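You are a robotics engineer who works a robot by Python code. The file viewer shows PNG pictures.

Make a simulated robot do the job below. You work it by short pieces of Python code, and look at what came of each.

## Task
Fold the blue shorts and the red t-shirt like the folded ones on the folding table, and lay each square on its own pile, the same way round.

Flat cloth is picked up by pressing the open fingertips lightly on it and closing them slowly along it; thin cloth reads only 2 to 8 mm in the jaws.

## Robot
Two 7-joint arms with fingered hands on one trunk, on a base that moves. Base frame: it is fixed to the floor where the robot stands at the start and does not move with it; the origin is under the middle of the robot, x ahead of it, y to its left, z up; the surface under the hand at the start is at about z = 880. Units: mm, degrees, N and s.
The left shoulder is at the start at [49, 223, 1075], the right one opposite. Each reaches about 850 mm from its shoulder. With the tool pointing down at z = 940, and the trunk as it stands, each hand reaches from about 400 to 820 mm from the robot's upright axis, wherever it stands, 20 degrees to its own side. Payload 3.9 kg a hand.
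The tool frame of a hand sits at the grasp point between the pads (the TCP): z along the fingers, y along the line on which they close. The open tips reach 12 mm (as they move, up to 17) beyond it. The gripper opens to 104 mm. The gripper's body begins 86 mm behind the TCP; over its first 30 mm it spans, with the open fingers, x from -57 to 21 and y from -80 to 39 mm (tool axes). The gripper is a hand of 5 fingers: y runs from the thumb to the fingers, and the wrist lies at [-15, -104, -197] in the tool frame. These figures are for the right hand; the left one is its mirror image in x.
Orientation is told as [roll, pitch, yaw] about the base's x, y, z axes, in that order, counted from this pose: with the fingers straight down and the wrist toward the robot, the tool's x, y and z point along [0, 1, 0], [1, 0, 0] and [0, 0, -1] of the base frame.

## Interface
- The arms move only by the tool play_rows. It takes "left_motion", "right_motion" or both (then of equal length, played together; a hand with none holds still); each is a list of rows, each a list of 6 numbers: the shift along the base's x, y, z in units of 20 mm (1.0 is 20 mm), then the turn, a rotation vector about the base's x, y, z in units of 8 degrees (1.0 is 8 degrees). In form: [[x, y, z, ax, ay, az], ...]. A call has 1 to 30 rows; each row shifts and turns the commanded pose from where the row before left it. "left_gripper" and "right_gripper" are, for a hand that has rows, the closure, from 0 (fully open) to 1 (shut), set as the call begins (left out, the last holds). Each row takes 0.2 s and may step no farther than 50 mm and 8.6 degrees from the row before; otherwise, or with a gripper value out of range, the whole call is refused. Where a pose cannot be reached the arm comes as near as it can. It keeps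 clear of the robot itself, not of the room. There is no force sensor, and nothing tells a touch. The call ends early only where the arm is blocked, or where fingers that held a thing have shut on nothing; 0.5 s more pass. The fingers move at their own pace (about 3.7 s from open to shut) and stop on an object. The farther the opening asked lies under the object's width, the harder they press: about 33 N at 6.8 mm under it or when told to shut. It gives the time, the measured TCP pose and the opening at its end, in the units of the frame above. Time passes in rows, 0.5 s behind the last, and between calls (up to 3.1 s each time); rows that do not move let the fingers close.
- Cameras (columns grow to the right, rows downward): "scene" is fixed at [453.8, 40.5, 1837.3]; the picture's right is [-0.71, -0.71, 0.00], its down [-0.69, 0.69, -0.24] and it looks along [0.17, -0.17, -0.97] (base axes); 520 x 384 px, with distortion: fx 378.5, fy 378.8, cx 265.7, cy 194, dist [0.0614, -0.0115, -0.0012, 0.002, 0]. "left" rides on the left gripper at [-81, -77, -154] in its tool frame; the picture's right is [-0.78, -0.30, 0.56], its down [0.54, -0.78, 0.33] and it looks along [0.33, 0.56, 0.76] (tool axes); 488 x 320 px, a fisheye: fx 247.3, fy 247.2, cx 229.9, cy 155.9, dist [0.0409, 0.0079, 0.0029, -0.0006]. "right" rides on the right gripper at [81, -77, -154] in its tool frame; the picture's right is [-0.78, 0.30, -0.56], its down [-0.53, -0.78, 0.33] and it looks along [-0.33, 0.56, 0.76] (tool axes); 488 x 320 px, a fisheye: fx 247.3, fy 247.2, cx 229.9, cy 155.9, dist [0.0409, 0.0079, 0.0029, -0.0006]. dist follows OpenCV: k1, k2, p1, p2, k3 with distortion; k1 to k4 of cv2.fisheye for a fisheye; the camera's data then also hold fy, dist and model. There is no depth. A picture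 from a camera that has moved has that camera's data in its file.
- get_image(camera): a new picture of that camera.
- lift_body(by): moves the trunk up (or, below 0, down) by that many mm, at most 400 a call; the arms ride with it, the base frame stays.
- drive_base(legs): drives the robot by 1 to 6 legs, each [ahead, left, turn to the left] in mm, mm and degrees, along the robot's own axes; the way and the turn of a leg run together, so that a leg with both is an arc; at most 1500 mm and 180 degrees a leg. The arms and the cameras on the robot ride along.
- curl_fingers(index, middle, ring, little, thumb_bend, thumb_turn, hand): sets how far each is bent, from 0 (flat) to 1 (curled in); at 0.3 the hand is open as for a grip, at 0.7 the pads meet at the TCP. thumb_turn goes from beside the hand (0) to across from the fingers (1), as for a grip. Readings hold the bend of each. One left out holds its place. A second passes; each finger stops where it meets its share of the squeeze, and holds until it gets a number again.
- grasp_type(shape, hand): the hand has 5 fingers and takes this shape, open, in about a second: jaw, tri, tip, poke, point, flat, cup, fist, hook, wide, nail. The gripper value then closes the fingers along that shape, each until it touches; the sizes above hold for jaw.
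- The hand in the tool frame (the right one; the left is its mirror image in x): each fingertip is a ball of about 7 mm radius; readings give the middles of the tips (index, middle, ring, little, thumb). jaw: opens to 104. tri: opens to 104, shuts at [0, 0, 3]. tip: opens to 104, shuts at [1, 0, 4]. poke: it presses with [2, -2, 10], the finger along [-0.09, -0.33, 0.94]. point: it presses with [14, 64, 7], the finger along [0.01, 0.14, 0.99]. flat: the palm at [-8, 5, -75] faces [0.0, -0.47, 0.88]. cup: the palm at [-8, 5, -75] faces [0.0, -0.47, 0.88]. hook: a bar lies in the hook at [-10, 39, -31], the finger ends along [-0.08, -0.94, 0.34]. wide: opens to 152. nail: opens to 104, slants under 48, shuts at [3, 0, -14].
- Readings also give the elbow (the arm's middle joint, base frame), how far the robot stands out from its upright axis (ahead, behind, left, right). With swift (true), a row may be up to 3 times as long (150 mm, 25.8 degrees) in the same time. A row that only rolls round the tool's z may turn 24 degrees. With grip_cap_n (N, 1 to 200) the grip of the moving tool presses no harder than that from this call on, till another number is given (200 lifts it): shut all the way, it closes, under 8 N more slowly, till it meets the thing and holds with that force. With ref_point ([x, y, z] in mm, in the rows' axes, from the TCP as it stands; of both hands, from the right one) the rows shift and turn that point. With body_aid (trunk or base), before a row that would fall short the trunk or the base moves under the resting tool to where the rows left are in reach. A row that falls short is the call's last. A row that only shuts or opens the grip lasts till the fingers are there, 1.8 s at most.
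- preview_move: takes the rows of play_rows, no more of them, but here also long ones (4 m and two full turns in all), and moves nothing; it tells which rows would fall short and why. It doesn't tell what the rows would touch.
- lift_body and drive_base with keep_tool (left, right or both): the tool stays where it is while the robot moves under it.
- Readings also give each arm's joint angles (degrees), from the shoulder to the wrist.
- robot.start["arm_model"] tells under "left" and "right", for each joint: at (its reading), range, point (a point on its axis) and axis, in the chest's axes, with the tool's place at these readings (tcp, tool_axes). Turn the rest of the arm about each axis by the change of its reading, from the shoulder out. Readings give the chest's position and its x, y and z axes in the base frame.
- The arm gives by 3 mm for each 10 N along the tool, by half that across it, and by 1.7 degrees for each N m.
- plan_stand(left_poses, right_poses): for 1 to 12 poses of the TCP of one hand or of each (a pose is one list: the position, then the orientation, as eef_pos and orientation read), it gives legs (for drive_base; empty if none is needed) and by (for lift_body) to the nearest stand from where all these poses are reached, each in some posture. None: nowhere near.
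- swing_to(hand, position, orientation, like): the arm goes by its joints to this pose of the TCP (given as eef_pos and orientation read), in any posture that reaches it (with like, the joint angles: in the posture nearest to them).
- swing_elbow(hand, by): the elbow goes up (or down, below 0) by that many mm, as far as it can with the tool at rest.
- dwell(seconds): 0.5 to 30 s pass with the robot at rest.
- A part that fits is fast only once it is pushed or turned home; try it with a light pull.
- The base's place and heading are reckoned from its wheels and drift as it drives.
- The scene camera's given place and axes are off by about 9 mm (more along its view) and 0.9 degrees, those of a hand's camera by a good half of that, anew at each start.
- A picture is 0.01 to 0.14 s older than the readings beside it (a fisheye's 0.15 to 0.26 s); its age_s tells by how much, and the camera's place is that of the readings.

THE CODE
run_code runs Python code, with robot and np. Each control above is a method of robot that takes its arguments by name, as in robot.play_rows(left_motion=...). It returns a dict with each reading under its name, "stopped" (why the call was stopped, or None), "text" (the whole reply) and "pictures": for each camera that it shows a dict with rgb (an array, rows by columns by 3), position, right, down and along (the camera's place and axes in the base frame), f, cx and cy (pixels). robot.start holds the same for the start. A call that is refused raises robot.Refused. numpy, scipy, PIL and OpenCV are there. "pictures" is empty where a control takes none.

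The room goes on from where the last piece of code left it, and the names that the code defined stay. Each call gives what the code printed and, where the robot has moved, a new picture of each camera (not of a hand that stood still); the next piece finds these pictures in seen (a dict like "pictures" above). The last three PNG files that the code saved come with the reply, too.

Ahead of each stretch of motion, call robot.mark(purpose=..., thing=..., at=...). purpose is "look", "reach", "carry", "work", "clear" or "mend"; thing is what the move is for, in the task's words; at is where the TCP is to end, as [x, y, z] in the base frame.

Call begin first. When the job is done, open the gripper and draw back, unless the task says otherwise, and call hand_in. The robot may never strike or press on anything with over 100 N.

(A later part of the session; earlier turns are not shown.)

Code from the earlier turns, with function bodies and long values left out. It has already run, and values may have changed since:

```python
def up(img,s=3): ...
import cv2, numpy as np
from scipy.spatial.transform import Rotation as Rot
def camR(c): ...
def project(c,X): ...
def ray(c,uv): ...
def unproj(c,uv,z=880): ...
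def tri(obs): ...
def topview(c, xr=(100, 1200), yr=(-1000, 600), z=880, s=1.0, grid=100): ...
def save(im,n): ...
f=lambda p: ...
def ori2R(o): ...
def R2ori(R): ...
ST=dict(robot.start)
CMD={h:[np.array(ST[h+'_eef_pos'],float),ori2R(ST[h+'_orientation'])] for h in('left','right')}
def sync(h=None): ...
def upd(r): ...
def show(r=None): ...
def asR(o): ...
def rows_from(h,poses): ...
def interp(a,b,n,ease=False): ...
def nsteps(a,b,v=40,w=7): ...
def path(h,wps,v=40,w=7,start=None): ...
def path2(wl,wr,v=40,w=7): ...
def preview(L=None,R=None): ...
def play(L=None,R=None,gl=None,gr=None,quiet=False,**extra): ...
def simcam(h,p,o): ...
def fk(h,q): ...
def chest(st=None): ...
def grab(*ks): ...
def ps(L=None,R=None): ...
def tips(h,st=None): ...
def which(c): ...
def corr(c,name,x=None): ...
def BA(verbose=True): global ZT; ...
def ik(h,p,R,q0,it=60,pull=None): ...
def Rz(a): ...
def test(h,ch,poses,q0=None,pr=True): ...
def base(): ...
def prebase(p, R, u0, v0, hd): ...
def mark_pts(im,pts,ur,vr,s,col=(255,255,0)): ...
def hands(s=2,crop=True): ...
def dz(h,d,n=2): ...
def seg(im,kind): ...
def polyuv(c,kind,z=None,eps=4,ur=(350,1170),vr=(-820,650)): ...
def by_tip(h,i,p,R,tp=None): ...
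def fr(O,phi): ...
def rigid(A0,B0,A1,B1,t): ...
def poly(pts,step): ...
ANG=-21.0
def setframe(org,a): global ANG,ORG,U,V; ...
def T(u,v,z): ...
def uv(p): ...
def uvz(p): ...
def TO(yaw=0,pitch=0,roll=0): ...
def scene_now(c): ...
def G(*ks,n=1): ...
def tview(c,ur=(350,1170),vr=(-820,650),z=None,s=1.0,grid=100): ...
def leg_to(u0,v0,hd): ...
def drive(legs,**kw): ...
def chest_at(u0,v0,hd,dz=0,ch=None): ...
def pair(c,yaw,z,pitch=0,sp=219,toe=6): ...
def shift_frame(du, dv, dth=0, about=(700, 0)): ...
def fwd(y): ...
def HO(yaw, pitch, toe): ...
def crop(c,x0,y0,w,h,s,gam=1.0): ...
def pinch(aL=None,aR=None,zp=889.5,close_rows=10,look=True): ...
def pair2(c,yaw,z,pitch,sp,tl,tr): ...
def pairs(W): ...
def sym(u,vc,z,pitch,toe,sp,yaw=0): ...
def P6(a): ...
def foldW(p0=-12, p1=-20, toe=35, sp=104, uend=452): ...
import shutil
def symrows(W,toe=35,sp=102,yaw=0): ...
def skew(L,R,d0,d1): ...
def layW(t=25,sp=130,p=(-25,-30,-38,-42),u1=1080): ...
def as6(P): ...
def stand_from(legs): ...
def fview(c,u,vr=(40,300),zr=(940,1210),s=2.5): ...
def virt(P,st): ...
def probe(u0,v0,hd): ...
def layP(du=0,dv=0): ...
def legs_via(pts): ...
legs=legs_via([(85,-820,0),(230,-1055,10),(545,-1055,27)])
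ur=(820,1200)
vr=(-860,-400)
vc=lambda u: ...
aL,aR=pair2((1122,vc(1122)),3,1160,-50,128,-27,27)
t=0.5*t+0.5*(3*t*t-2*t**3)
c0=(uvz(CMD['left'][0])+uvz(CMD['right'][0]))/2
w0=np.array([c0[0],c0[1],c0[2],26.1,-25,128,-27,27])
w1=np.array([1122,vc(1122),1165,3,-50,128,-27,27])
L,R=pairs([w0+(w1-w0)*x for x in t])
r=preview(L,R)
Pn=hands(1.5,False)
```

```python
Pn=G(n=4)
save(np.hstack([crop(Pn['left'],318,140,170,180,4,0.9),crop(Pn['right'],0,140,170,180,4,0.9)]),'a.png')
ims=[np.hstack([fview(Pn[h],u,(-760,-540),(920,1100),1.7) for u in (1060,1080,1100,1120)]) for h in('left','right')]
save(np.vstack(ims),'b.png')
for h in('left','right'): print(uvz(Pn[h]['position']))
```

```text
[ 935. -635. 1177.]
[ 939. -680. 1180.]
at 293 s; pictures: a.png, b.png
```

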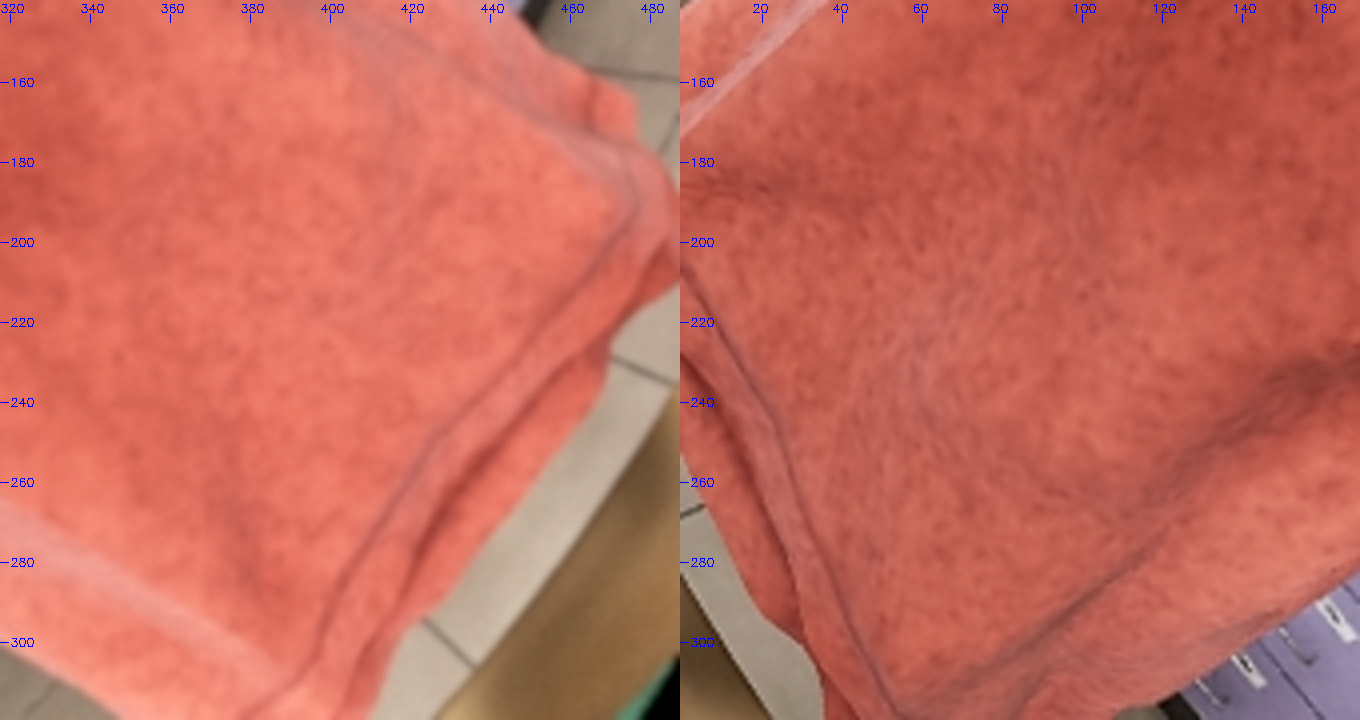

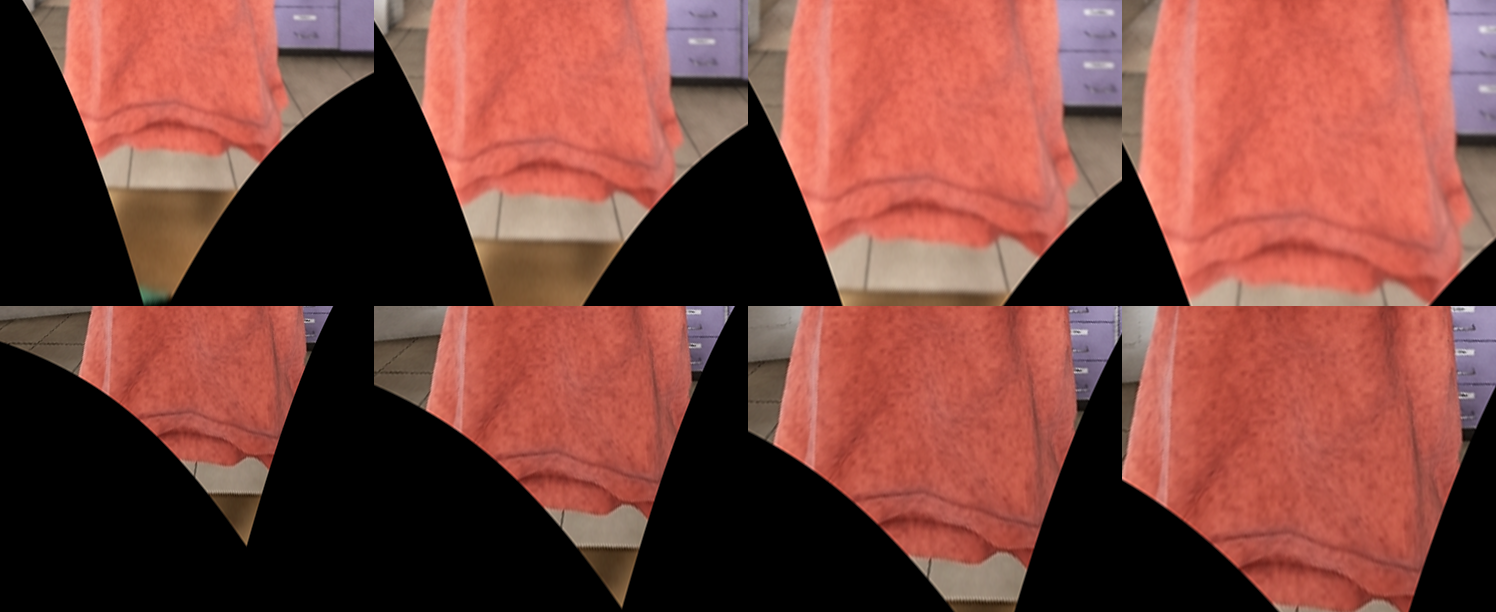

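```python
chN=(np.array(ST['chest position']),np.array(ST['chest axes']).T)
key=[(1122,1165,-50),(1116,1128,-50),(1095,1106,-50),(1060,1086,-50),(1025,1063,-49),(980,1029,-47),(938,993,-45),(912,965,-43),(902,951,-42)]
Wl=poly([(u,vc(u),z,3,p,128,-27,27) for u,z,p in key],16)
L,R=pairs(Wl)
def track(h,q,P,ch,raise_by=0):
    q=np.array(q,float); out=[]
    def step(q,p,Rm,ez=None):
        for k in range(25):
            P_,Q,pts,ax=fk(h,q)
            e=np.r_[(p-P_)/300,Rot.from_matrix(Rm@Q.T).as_rotvec()]
            J=np.vstack([(np.cross(ax,P_-pts)/300).T,ax.T])
            if ez is not None:
                Je=np.zeros(7); Je[:3]=np.cross(ax[:3],pts[3]-pts[:3])[:,2]/300
                J=np.vstack([J,Je]); e=np.r_[e,(ez-pts[3][2])/300]
            q=q+np.degrees(0.6*np.linalg.pinv(J,1e-4)@e)
        return q,pts
    loc=lambda a:(ch[1].T@(np.asarray(a[0])-ch[0]),ch[1].T@a[1])
    q,pts=step(q,*loc(CMD[h]))
    if raise_by: q,pts=step(q,*loc(CMD[h]),ez=pts[3][2]+raise_by)
    for i,a in enumerate(P):
        q,pts=step(q,*loc(a))
        if i%4==0 or i==len(P)-1: print(h[0],uvz(a[0]).round(0),'elb',uvz(ch[1]@pts[3]+ch[0]).round(0),q.round().astype(int).tolist())
for rb in (0,100): print(rb); track('left',ST['left_joint angles'],L,chN,rb)
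track('right',ST['right_joint angles'],R,chN)
```

```text
0
l [1117. -584. 1148.] elb [ 627. -575. 1103.] [74, 35, -47, 67, 96, -33, -52]
l [1082. -586. 1100.] elb [ 584. -563. 1073.] [66, 41, -47, 78, 96, -28, -51]
l [1028. -589. 1067.] elb [ 524. -549. 1061.] [57, 50, -46, 90, 96, -24, -48]
l [ 977. -591. 1029.] elb [ 471. -544. 1059.] [48, 59, -44, 98, 99, -20, -49]
l [ 929. -594.  988.] elb [ 423. -545. 1061.] [37, 65, -41, 104, 106, -17, -56]
l [ 899. -595.  951.] elb [ 397. -550. 1060.] [28, 68, -37, 106, 112, -15, -63]
100
l [1117. -584. 1148.] elb [ 606. -556. 1201.] [98, 41, -95, 67, 157, -15, -83]
l [1082. -586. 1100.] elb [ 570. -540. 1170.] [91, 48, -91, 78, 156, -11, -88]
l [1028. -589. 1067.] elb [ 517. -527. 1153.] [86, 58, -89, 90, 156, -7, -91]
l [ 977. -591. 1029.] elb [ 471. -524. 1140.] [78, 65, -85, 98, 156, -6, -93]
l [ 929. -594.  988.] elb [ 429. -528. 1123.] [65, 71, -77, 104, 157, -6, -99]
l [ 899. -595.  951.] elb [ 406. -533. 1113.] [53, 74, -69, 106, 160, -7, -104]
r [1124. -712. 1148.] elb [  942. -1082.  1167.] [90, -1, -80, 71, 2, -80, 60]
r [1089. -714. 1100.] elb [  940. -1082.  1139.] [85, -1, -84, 77, -2, -86, 64]
r [1034. -716. 1067.] elb [  931. -1074.  1118.] [82, -3, -86, 84, -5, -94, 67]
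r [ 984. -719. 1029.] elb [  917. -1063.  1095.] [77, -6, -89, 88, -6, -101, 70]
r [ 936. -722.  988.] elb [  897. -1051.  1069.] [72, -10, -92, 89, -8, -106, 73]
r [ 905. -723.  951.] elb [  881. -1046.  1047.] [68, -12, -94, 89, -9, -108, 76]
at 293 s; pictures: none, as the robot has not moved
```

```python
key1=key[1:5]
W=poly([(u,vc(u),z,3,p,128,-27,27) for u,z,p in key[:5]]+[(1002,vc(1002),1046,3,-48,128,-27,27)],14)
L,R=pairs(W)
r=preview(L,R)
if 'every row is in reach' in r['text']:
    play(L,R)
print({k:(uvz(np.array(ST[k])).round(0).tolist()) for k in ST if 'elbow' in k})
Pn=hands(1.5,False)
ur=(820,1160); vr=(-820,-480)
save(np.hstack([tview(Pn[h],ur,vr,z=916,s=2.2,grid=50) for h in('left','right')]),'t.png')
save(crop(Pn['scene'],390,0,130,130,6),'s.png')
```

```text
every row is in reach
left fingertips at the last pose, as now bent (base frame): [[713.0, -929.0, 1044.0], [723.0, -916.0, 1049.0], [727.0, -900.0, 1056.0], [728.0, -887.0, 1071.0], [707.0, -913.0, 1036.0]]
right fingertips at the last pose, as now bent (base frame): [[674.0, -1035.0, 1044.0], [674.0, -1052.0, 1049.0], [668.0, -1068.0, 1056.0], [661.0, -1079.0, 1070.0], [661.0, -1044.0, 1036.0]]
t 295.6 base [112.8, -1184.4, 4.1] chest [94.9, -1187.3, 1178.0]
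  left [710.8, -919.1, 1046.4] [27.0, -41.7, -56.3] gap 0.0 err [-1.5  1.3  0.4] q [52, 56, -45, 95, 98, -22, -48]
  right [668.9, -1041.1, 1046.4] [-26.8, -41.5, 18.4] gap 0.0 err [-1.7  0.3  0.4] q [81, -5, -90, 86, -3, -98, 71]
{'left_elbow': [491.0, -549.0, 1061.0], 'right_elbow': [925.0, -1070.0, 1116.0]}
at 296 s; pictures: scene, right, left, h.png, t.png, s.png
```

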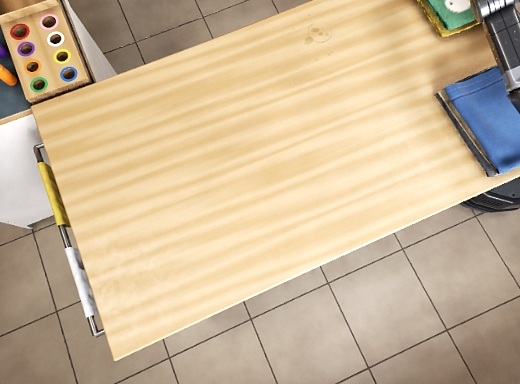

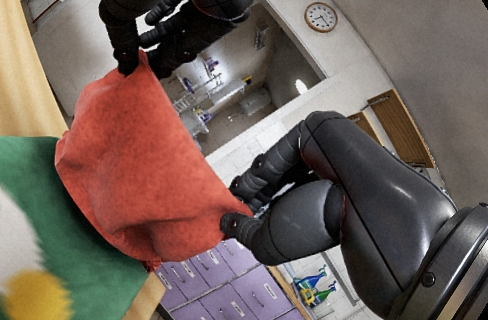

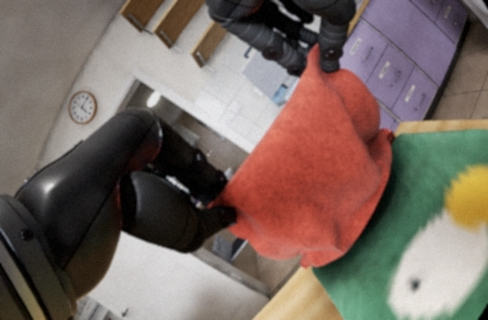

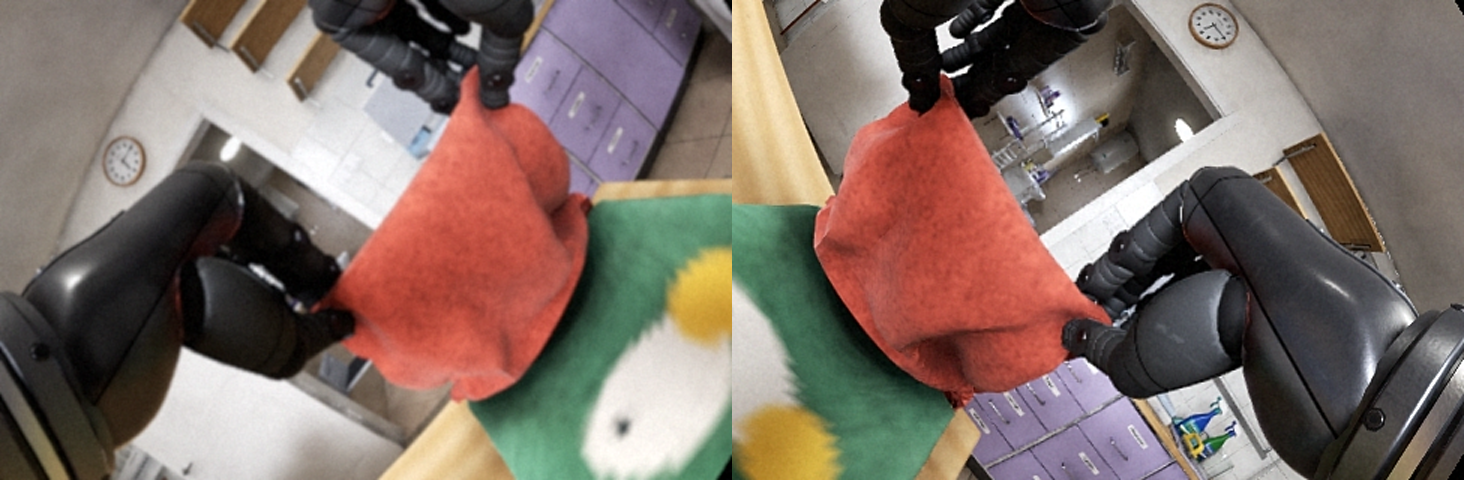

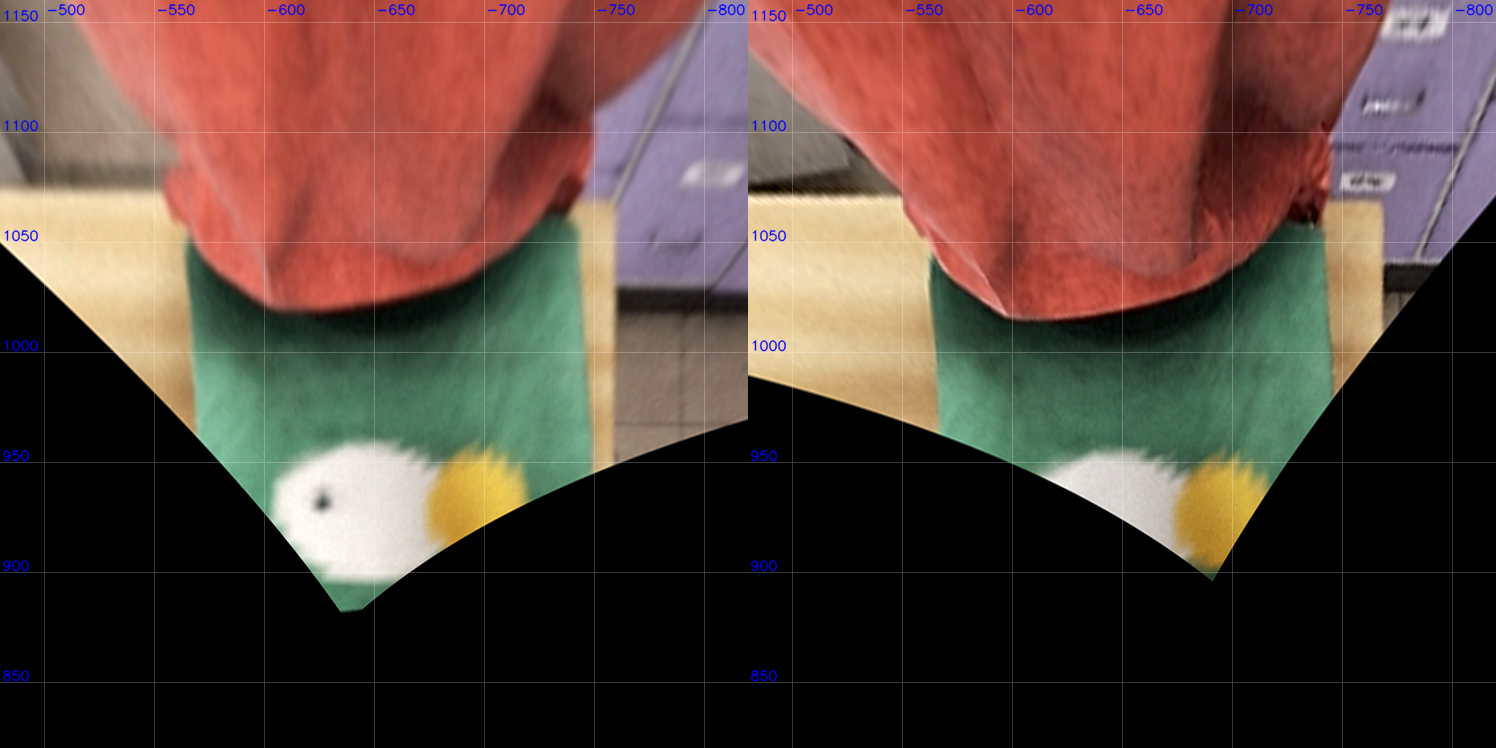

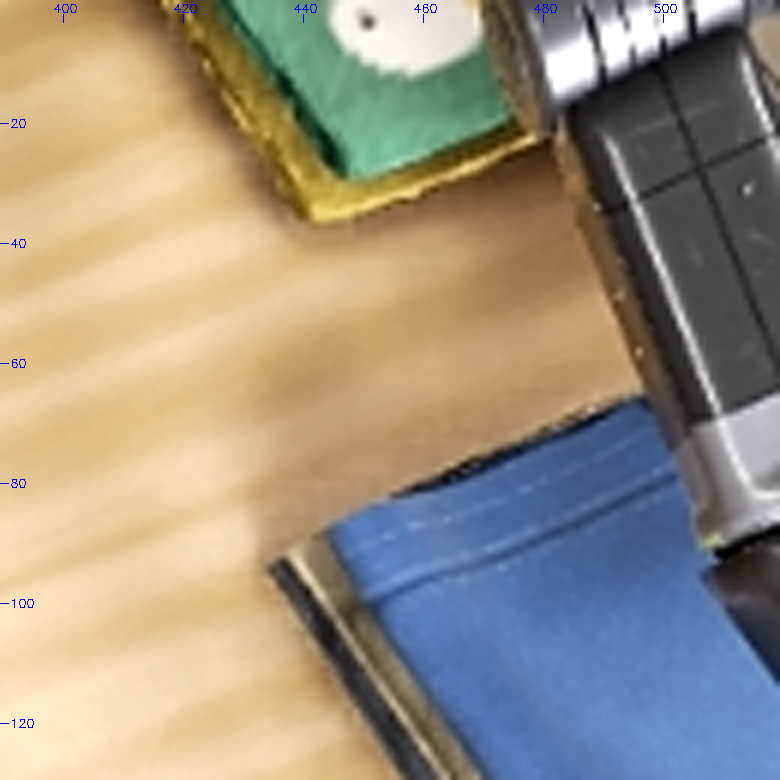

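```python
vc=lambda u:-655+(u-1010)*np.tan(np.radians(2.9))
W=poly([(u,vc(u)+d,z,3,p,128,-27,27) for u,z,p,d in [(1002,1046,-48,1.4),(978,1027,-47,0.5),(940,993,-45,0),(916,967,-43,0),(909,956,-42,0)]],14)
L,R=pairs(W)
r=preview(L,R)
if 'every row is in reach' in r['text']:
    play(L,R)
print({k:(uvz(np.array(ST[k])).round(0).tolist()) for k in ST if 'elbow' in k})
Pn=hands(1.5,False)
ur=(780,1060); vr=(-820,-480)
save(np.hstack([tview(Pn[h],ur,vr,z=914,s=2.2,grid=50) for h in('left','right')]),'t.png')
save(crop(Pn['scene'],390,0,130,130,6),'s.png')
```

```text
every row is in reach
left fingertips at the last pose, as now bent (base frame): [[624.0, -900.0, 954.0], [634.0, -887.0, 958.0], [639.0, -871.0, 966.0], [642.0, -859.0, 980.0], [617.0, -883.0, 947.0]]
right fingertips at the last pose, as now bent (base frame): [[585.0, -1006.0, 954.0], [586.0, -1023.0, 958.0], [581.0, -1039.0, 965.0], [575.0, -1050.0, 980.0], [571.0, -1015.0, 947.0]]
t 298.1 base [112.8, -1184.4, 4.1] chest [94.0, -1186.9, 1178.2]
  left [621.9, -890.2, 956.5] [22.6, -36.8, -53.7] gap 0.0 err [-1.8  1.   0.5] q [30, 67, -38, 106, 110, -16, -62]
  right [580.2, -1012.2, 957.1] [-22.5, -36.7, 15.7] gap 0.0 err [-1.9  0.1  1.1] q [68, -11, -92, 89, -11, -107, 74]
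{'left_elbow': [402.0, -553.0, 1063.0], 'right_elbow': [883.0, -1053.0, 1045.0]}
at 299 s; pictures: scene, right, left, h.png, t.png, s.png
```

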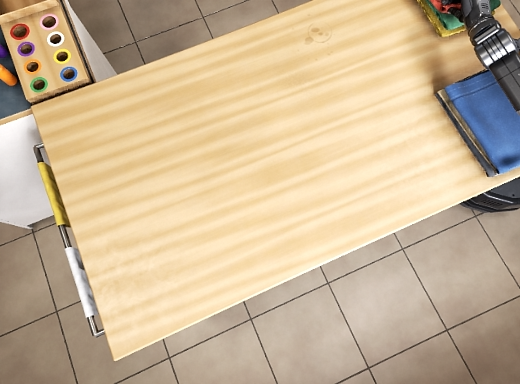

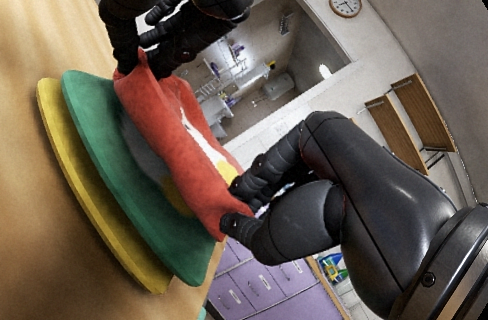

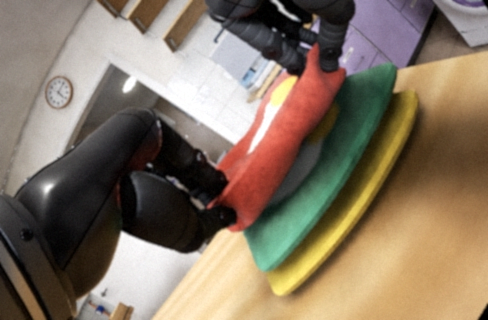

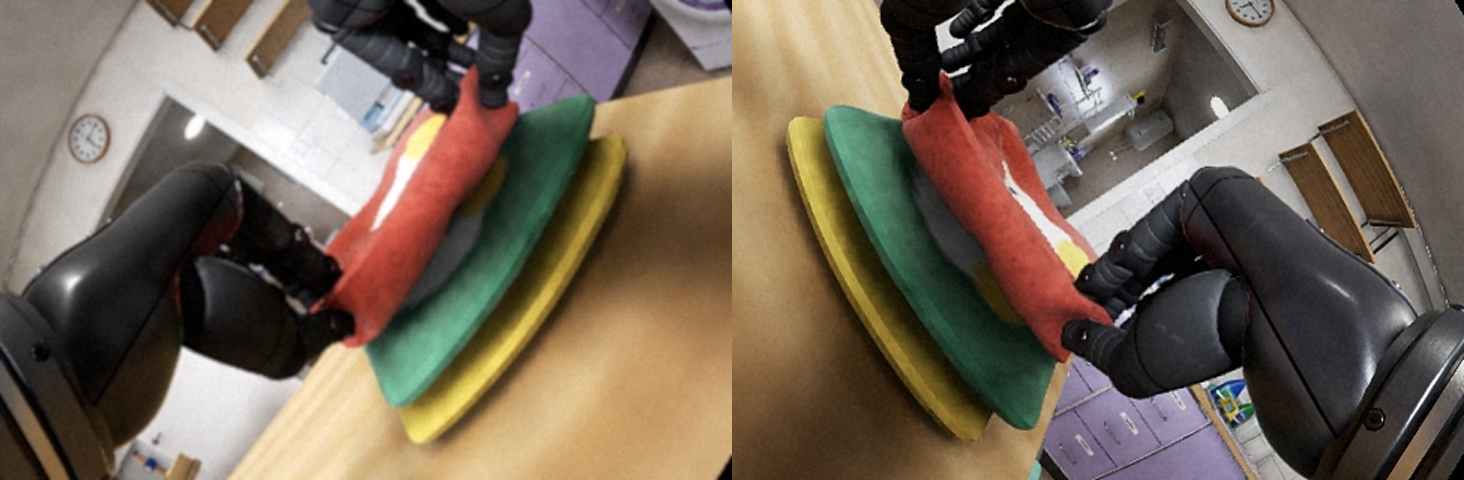

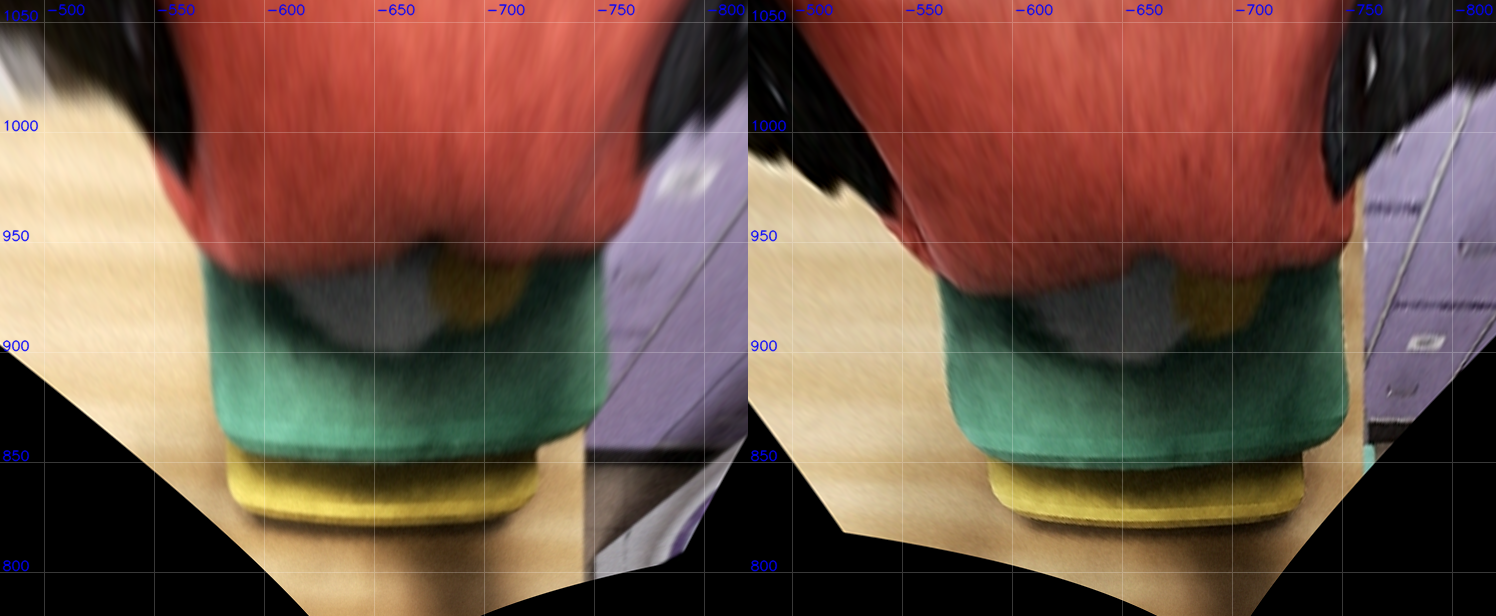

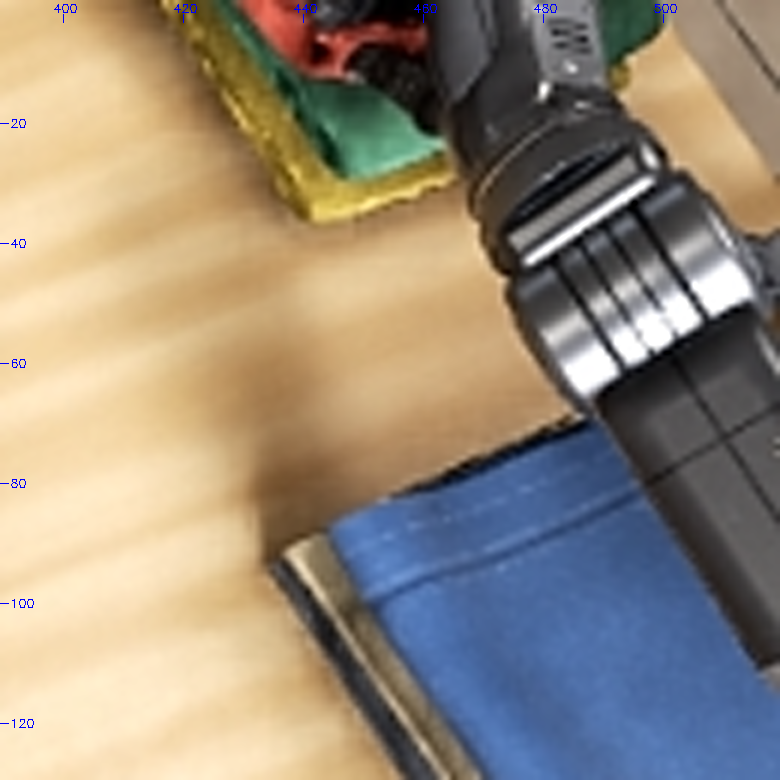

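```python
Pn=G(n=4)
save(crop(Pn['left'],190,30,240,280,4.5,0.8),'a.png')
save(crop(Pn['right'],20,30,260,280,4.5,0.8),'b.png')
for h in('left','right'): print(uvz(Pn[h]['position']))
```

```text
[ 725. -646.  994.]
[ 730. -694.  997.]
at 303 s; pictures: a.png, b.png
```

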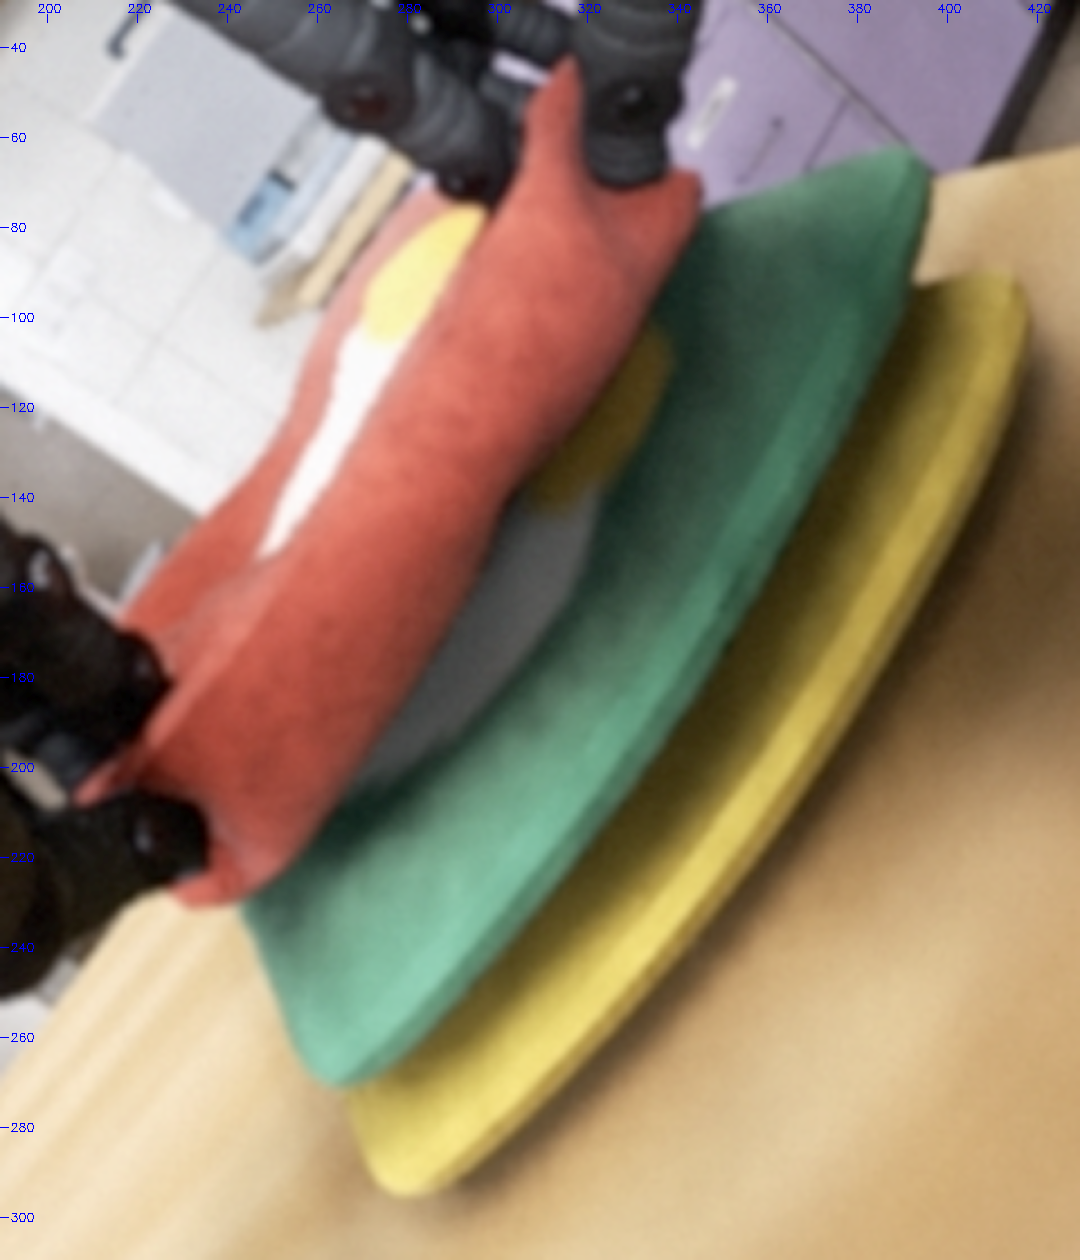

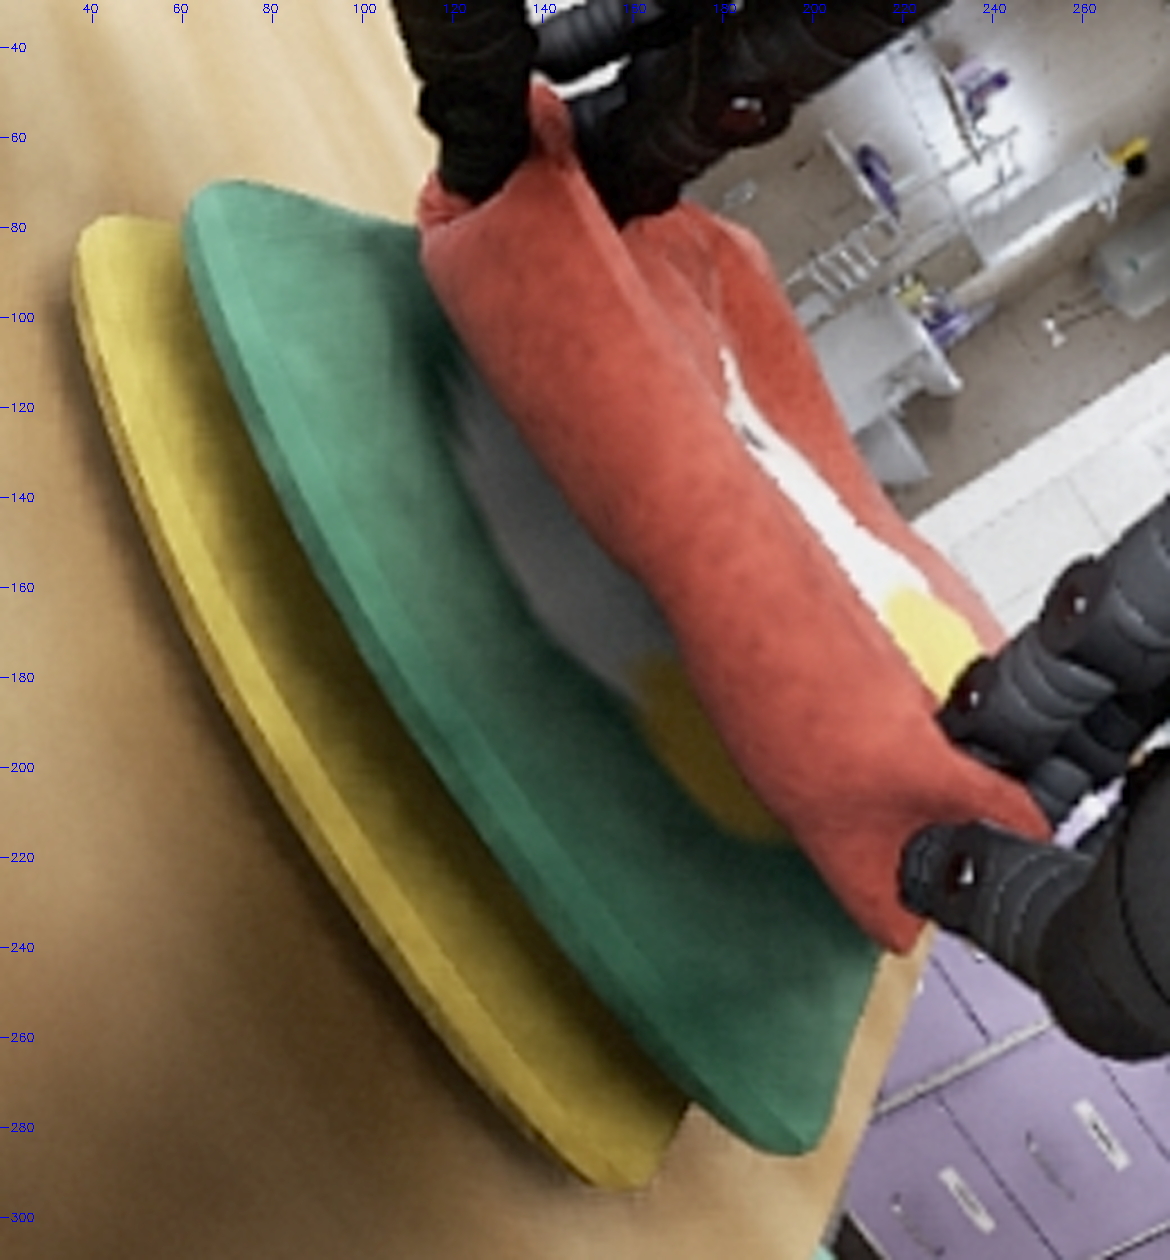

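```python
pts={'green near-left':((261,267),(68,73)),'green near-right':((390,65),(199,283)),'yellow near-left':((276,293),(42,80)),'yellow nr':((412,93),(161,292)),
'red yellow spot left end':((273,104),(218,162)),'green spot left':((311,143),(162,177)),'notch':((301,140),(162,159))}
for k,(a,b_) in pts.items():
    X,e=tri([(Pn['left'],a),(Pn['right'],b_)]); print(k,uvz(X).round(0),np.round(e,1))
# stereo by plane sweep on the print
ims=[np.hstack([tview(Pn[h],(880,1120),(-770,-550),z=z,s=1.7,grid=50) for z in (925,932,939,946)]) for h in('left','right')]
save(np.vstack(ims),'b.png')
```

```text
green near-left [ 857. -586.  920.] [0.5 0.5]
green near-right [ 876. -751.  914.] [1.1 1.1]
yellow near-left [ 855. -575.  900.] [0.7 0.7]
yellow nr [ 865. -741.  892.] [1.5 1.5]
red yellow spot left end [ 953. -688.  956.] [1.3 1.3]
green spot left [ 916. -674.  918.] [1.4 1.4]
notch [ 887. -667.  937.] [0.9 0.9]
at 303 s; pictures: b.png
```

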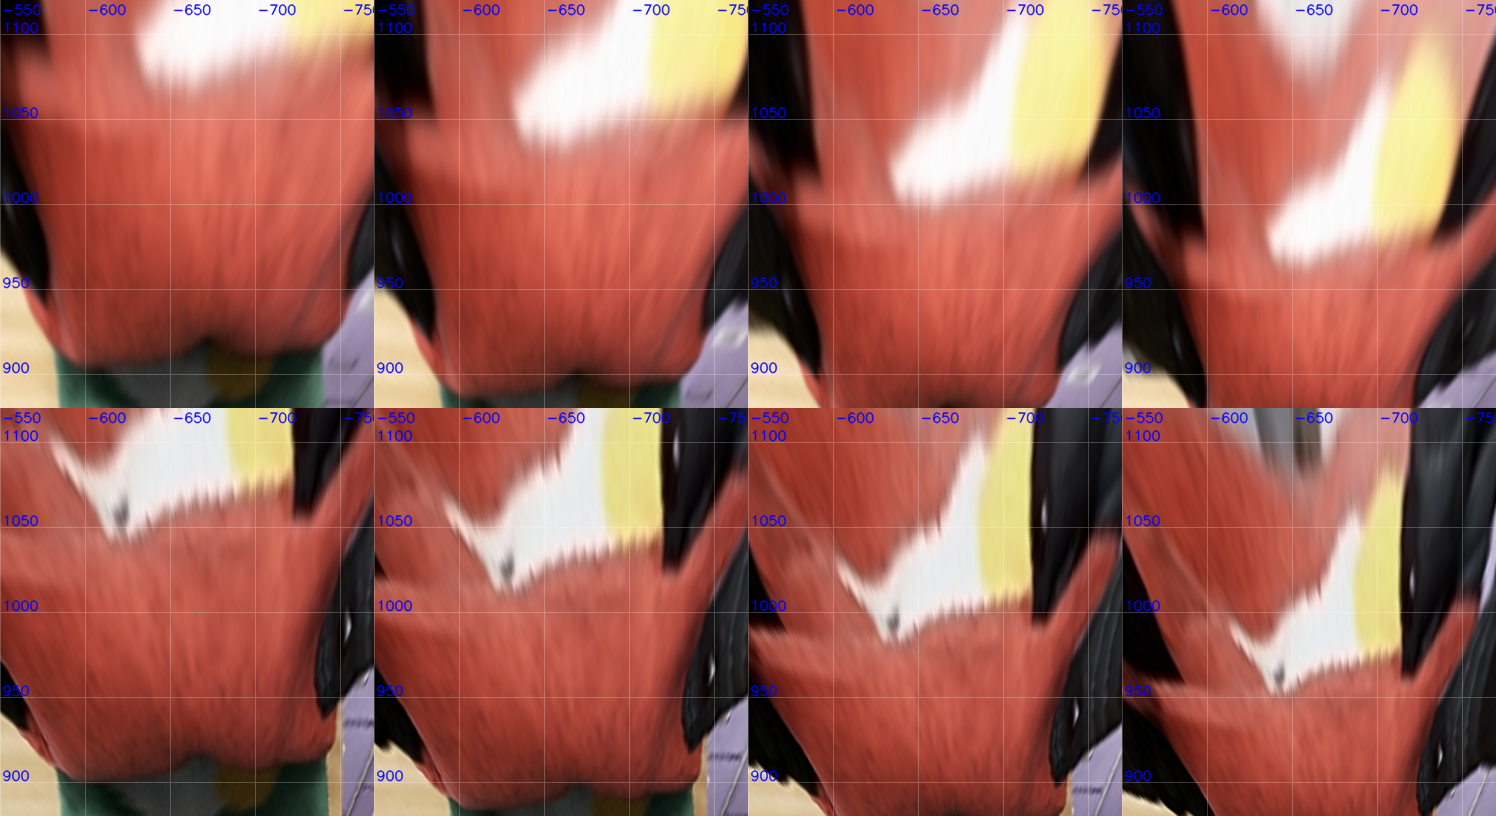

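```python
W=poly([(909,vc(909),956,3,-42,128,-27,27),(897,-660,951,3,-42,128,-27,27),(886,-660,946,3,-41,129,-27,27)],7)
L,R=pairs(W)
r=preview(L,R)
if 'every row is in reach' in r['text']:
    play(L,R)
print({k:(uvz(np.array(ST[k])).round(0).tolist()) for k in ST if 'elbow' in k})
Pn=G(n=4)
save(crop(Pn['left'],190,30,240,280,4,0.8),'a.png')
save(crop(Pn['right'],20,30,260,280,4,0.8),'b.png')
save(crop(Pn['scene'],390,0,130,130,6),'s.png')
```

```text
every row is in reach
left fingertips at the last pose, as now bent (base frame): [[603.0, -891.0, 944.0], [613.0, -877.0, 947.0], [618.0, -862.0, 955.0], [621.0, -850.0, 970.0], [596.0, -874.0, 937.0]]
right fingertips at the last pose, as now bent (base frame): [[564.0, -998.0, 944.0], [564.0, -1015.0, 948.0], [559.0, -1031.0, 955.0], [554.0, -1042.0, 969.0], [549.0, -1007.0, 936.0]]
t 304.7 base [112.8, -1184.4, 4.1] chest [93.9, -1187.2, 1178.1]
  left [600.5, -881.1, 947.3] [21.6, -36.1, -53.0] gap 0.0 err [-2.1  0.9  1.3] q [23, 70, -33, 108, 116, -15, -67]
  right [558.2, -1004.1, 947.8] [-21.8, -35.9, 15.2] gap 0.0 err [-2.4 -0.1  1.8] q [63, -13, -91, 89, -14, -109, 72]
{'left_elbow': [381.0, -555.0, 1069.0], 'right_elbow': [867.0, -1049.0, 1026.0]}
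at 306 s; pictures: scene, right, left, a.png, b.png, s.png
```

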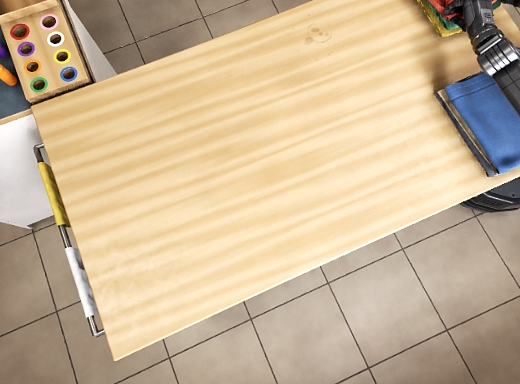

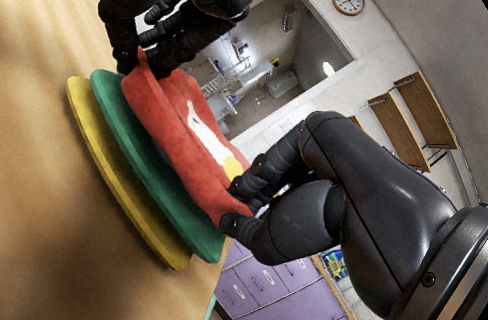

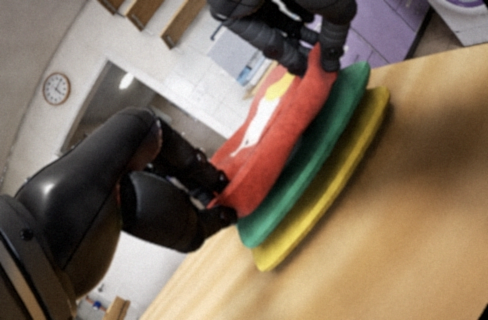

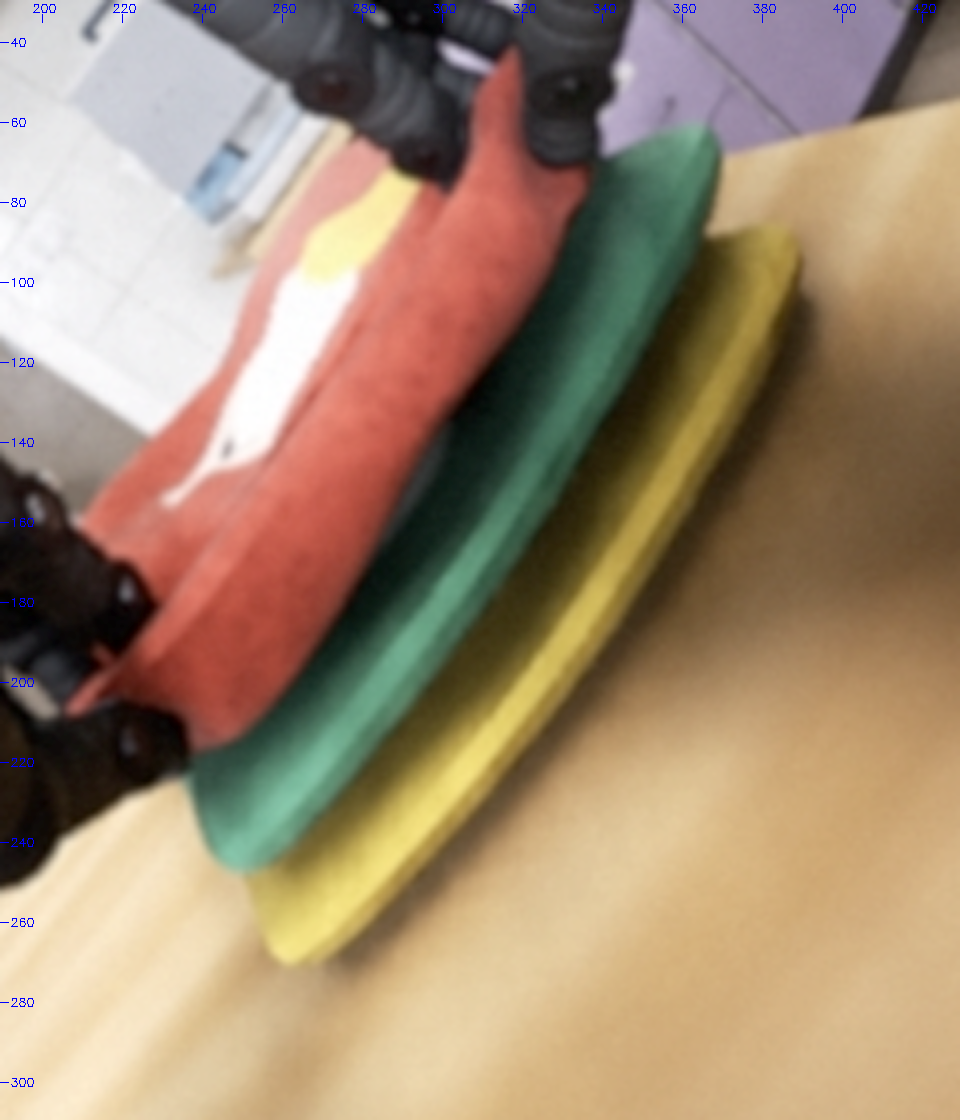

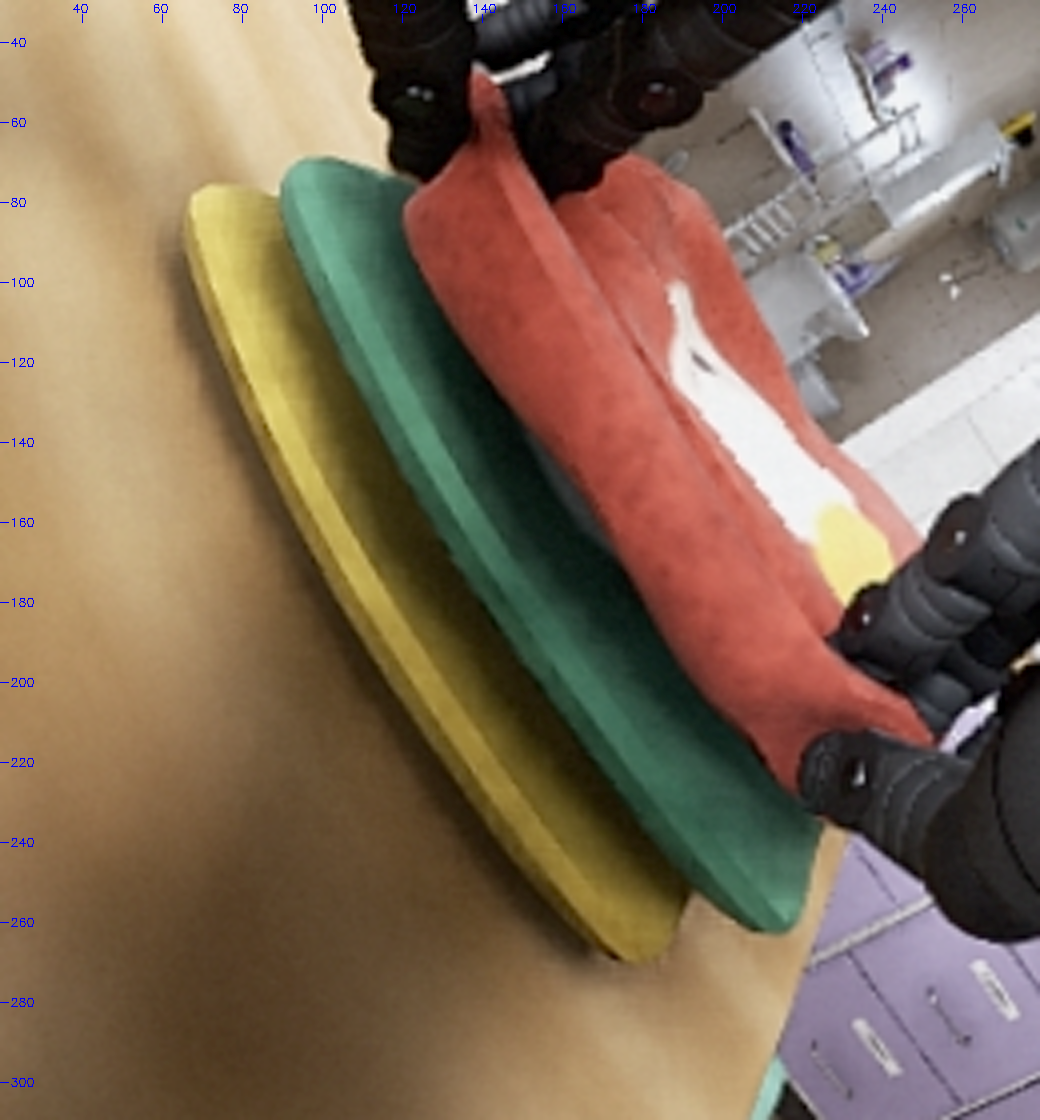

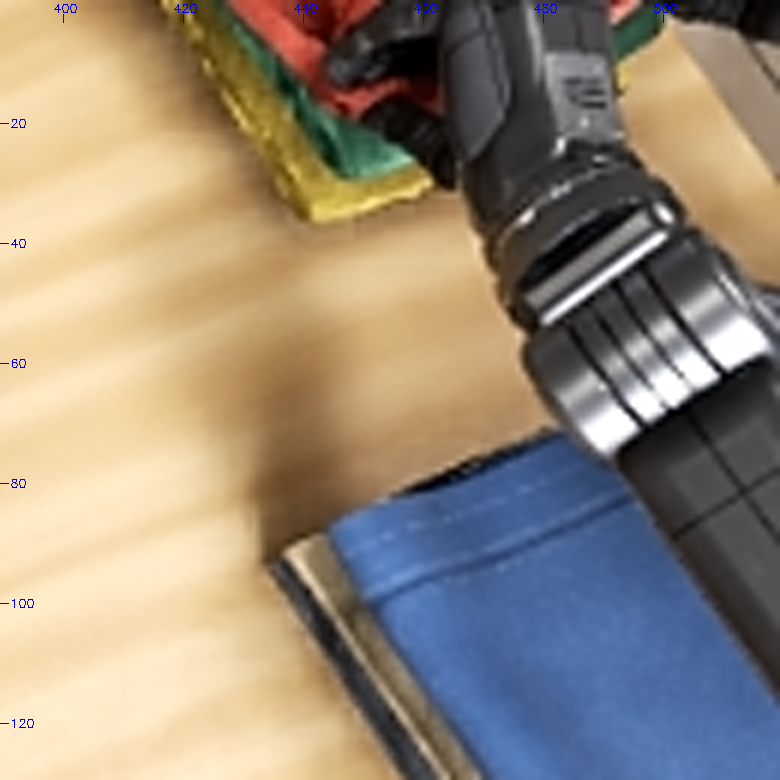

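```python
pts={'red eye':((246,141.5),(195,120)),'nose':((230.5,155),(188.5,100.5)),'spot left':((268,98),(224,159)),'green nl':((246,245),(95,70)),'green nr':((366,61),(217,261))}
for k,(a,b_) in pts.items():
    X,e=tri([(Pn['left'],a),(Pn['right'],b_)]); print(k,uvz(X).round(0),np.round(e,1))
for h in('left','right'): print([uvz(p).round(0).tolist() for p in tips(h)])
```

```text
red eye [ 931. -644.  948.] [0.4 0.4]
nose [ 929. -626.  953.] [0.4 0.4]
spot left [ 928. -689.  953.] [2. 2.]
green nl [ 852. -587.  921.] [0.2 0.2]
green nr [ 871. -751.  916.] [0.6 0.6]
[[884.0, -603.0, 944.0], [889.0, -587.0, 948.0], [888.0, -570.0, 956.0], [887.0, -557.0, 970.0], [871.0, -590.0, 937.0]]
[[889.0, -718.0, 945.0], [896.0, -734.0, 949.0], [898.0, -751.0, 955.0], [897.0, -763.0, 971.0], [879.0, -732.0, 937.0]]
at 306 s; pictures: none, as the robot has not moved
```

```python
robot.mark(purpose='clear',thing='red t-shirt',at=[float(x) for x in T(900,-570,1100)])
L,R=pairs([(886,-660,947+0.5*i,3,-41,129,-27,27) for i in range(1,5)])
play(L,R,gl=0.76,gr=0.76)
Q=hands(1.5,False); shutil.copy('h.png','h0.png')
W=poly([(886,-660,949,3,-41,129,-27,27),(868,-661,950,3,-35,134,-27,27),(852,-662,962,3,-28,142,-27,27),(850,-662,1000,3,-20,160,-27,27),(880,-660,1060,3,-8,180,-25,25),(920,-658,1100,3,0,200,-22,22)],14)
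L,R=pairs(W)
r=preview(L,R)
```

```text
t 308.6 base [112.8, -1184.4, 4.1] chest [93.9, -1187.0, 1178.1]
  left [601.0, -883.3, 950.3] [21.6, -36.1, -53.0] gap 19.4 err [-1.6 -1.3  1.3] q [24, 70, -34, 109, 114, -15, -65]
  right [559.2, -1004.2, 949.6] [-21.8, -35.8, 15.3] gap 23.6 err [-1.4 -0.2  0.6] q [64, -13, -91, 89, -14, -109, 72]
every row is in reach
left fingertips at the last pose, as now bent (base frame): [[654.0, -876.0, 1097.0], [664.0, -861.0, 1097.0], [672.0, -846.0, 1101.0], [683.0, -836.0, 1113.0], [635.0, -851.0, 1098.0]]
right fingertips at the last pose, as now bent (base frame): [[596.0, -1042.0, 1097.0], [596.0, -1059.0, 1097.0], [592.0, -1076.0, 1101.0], [595.0, -1091.0, 1113.0], [566.0, -1048.0, 1099.0]]
at 310 s; pictures: scene, right, left, h.png, h0.png
```

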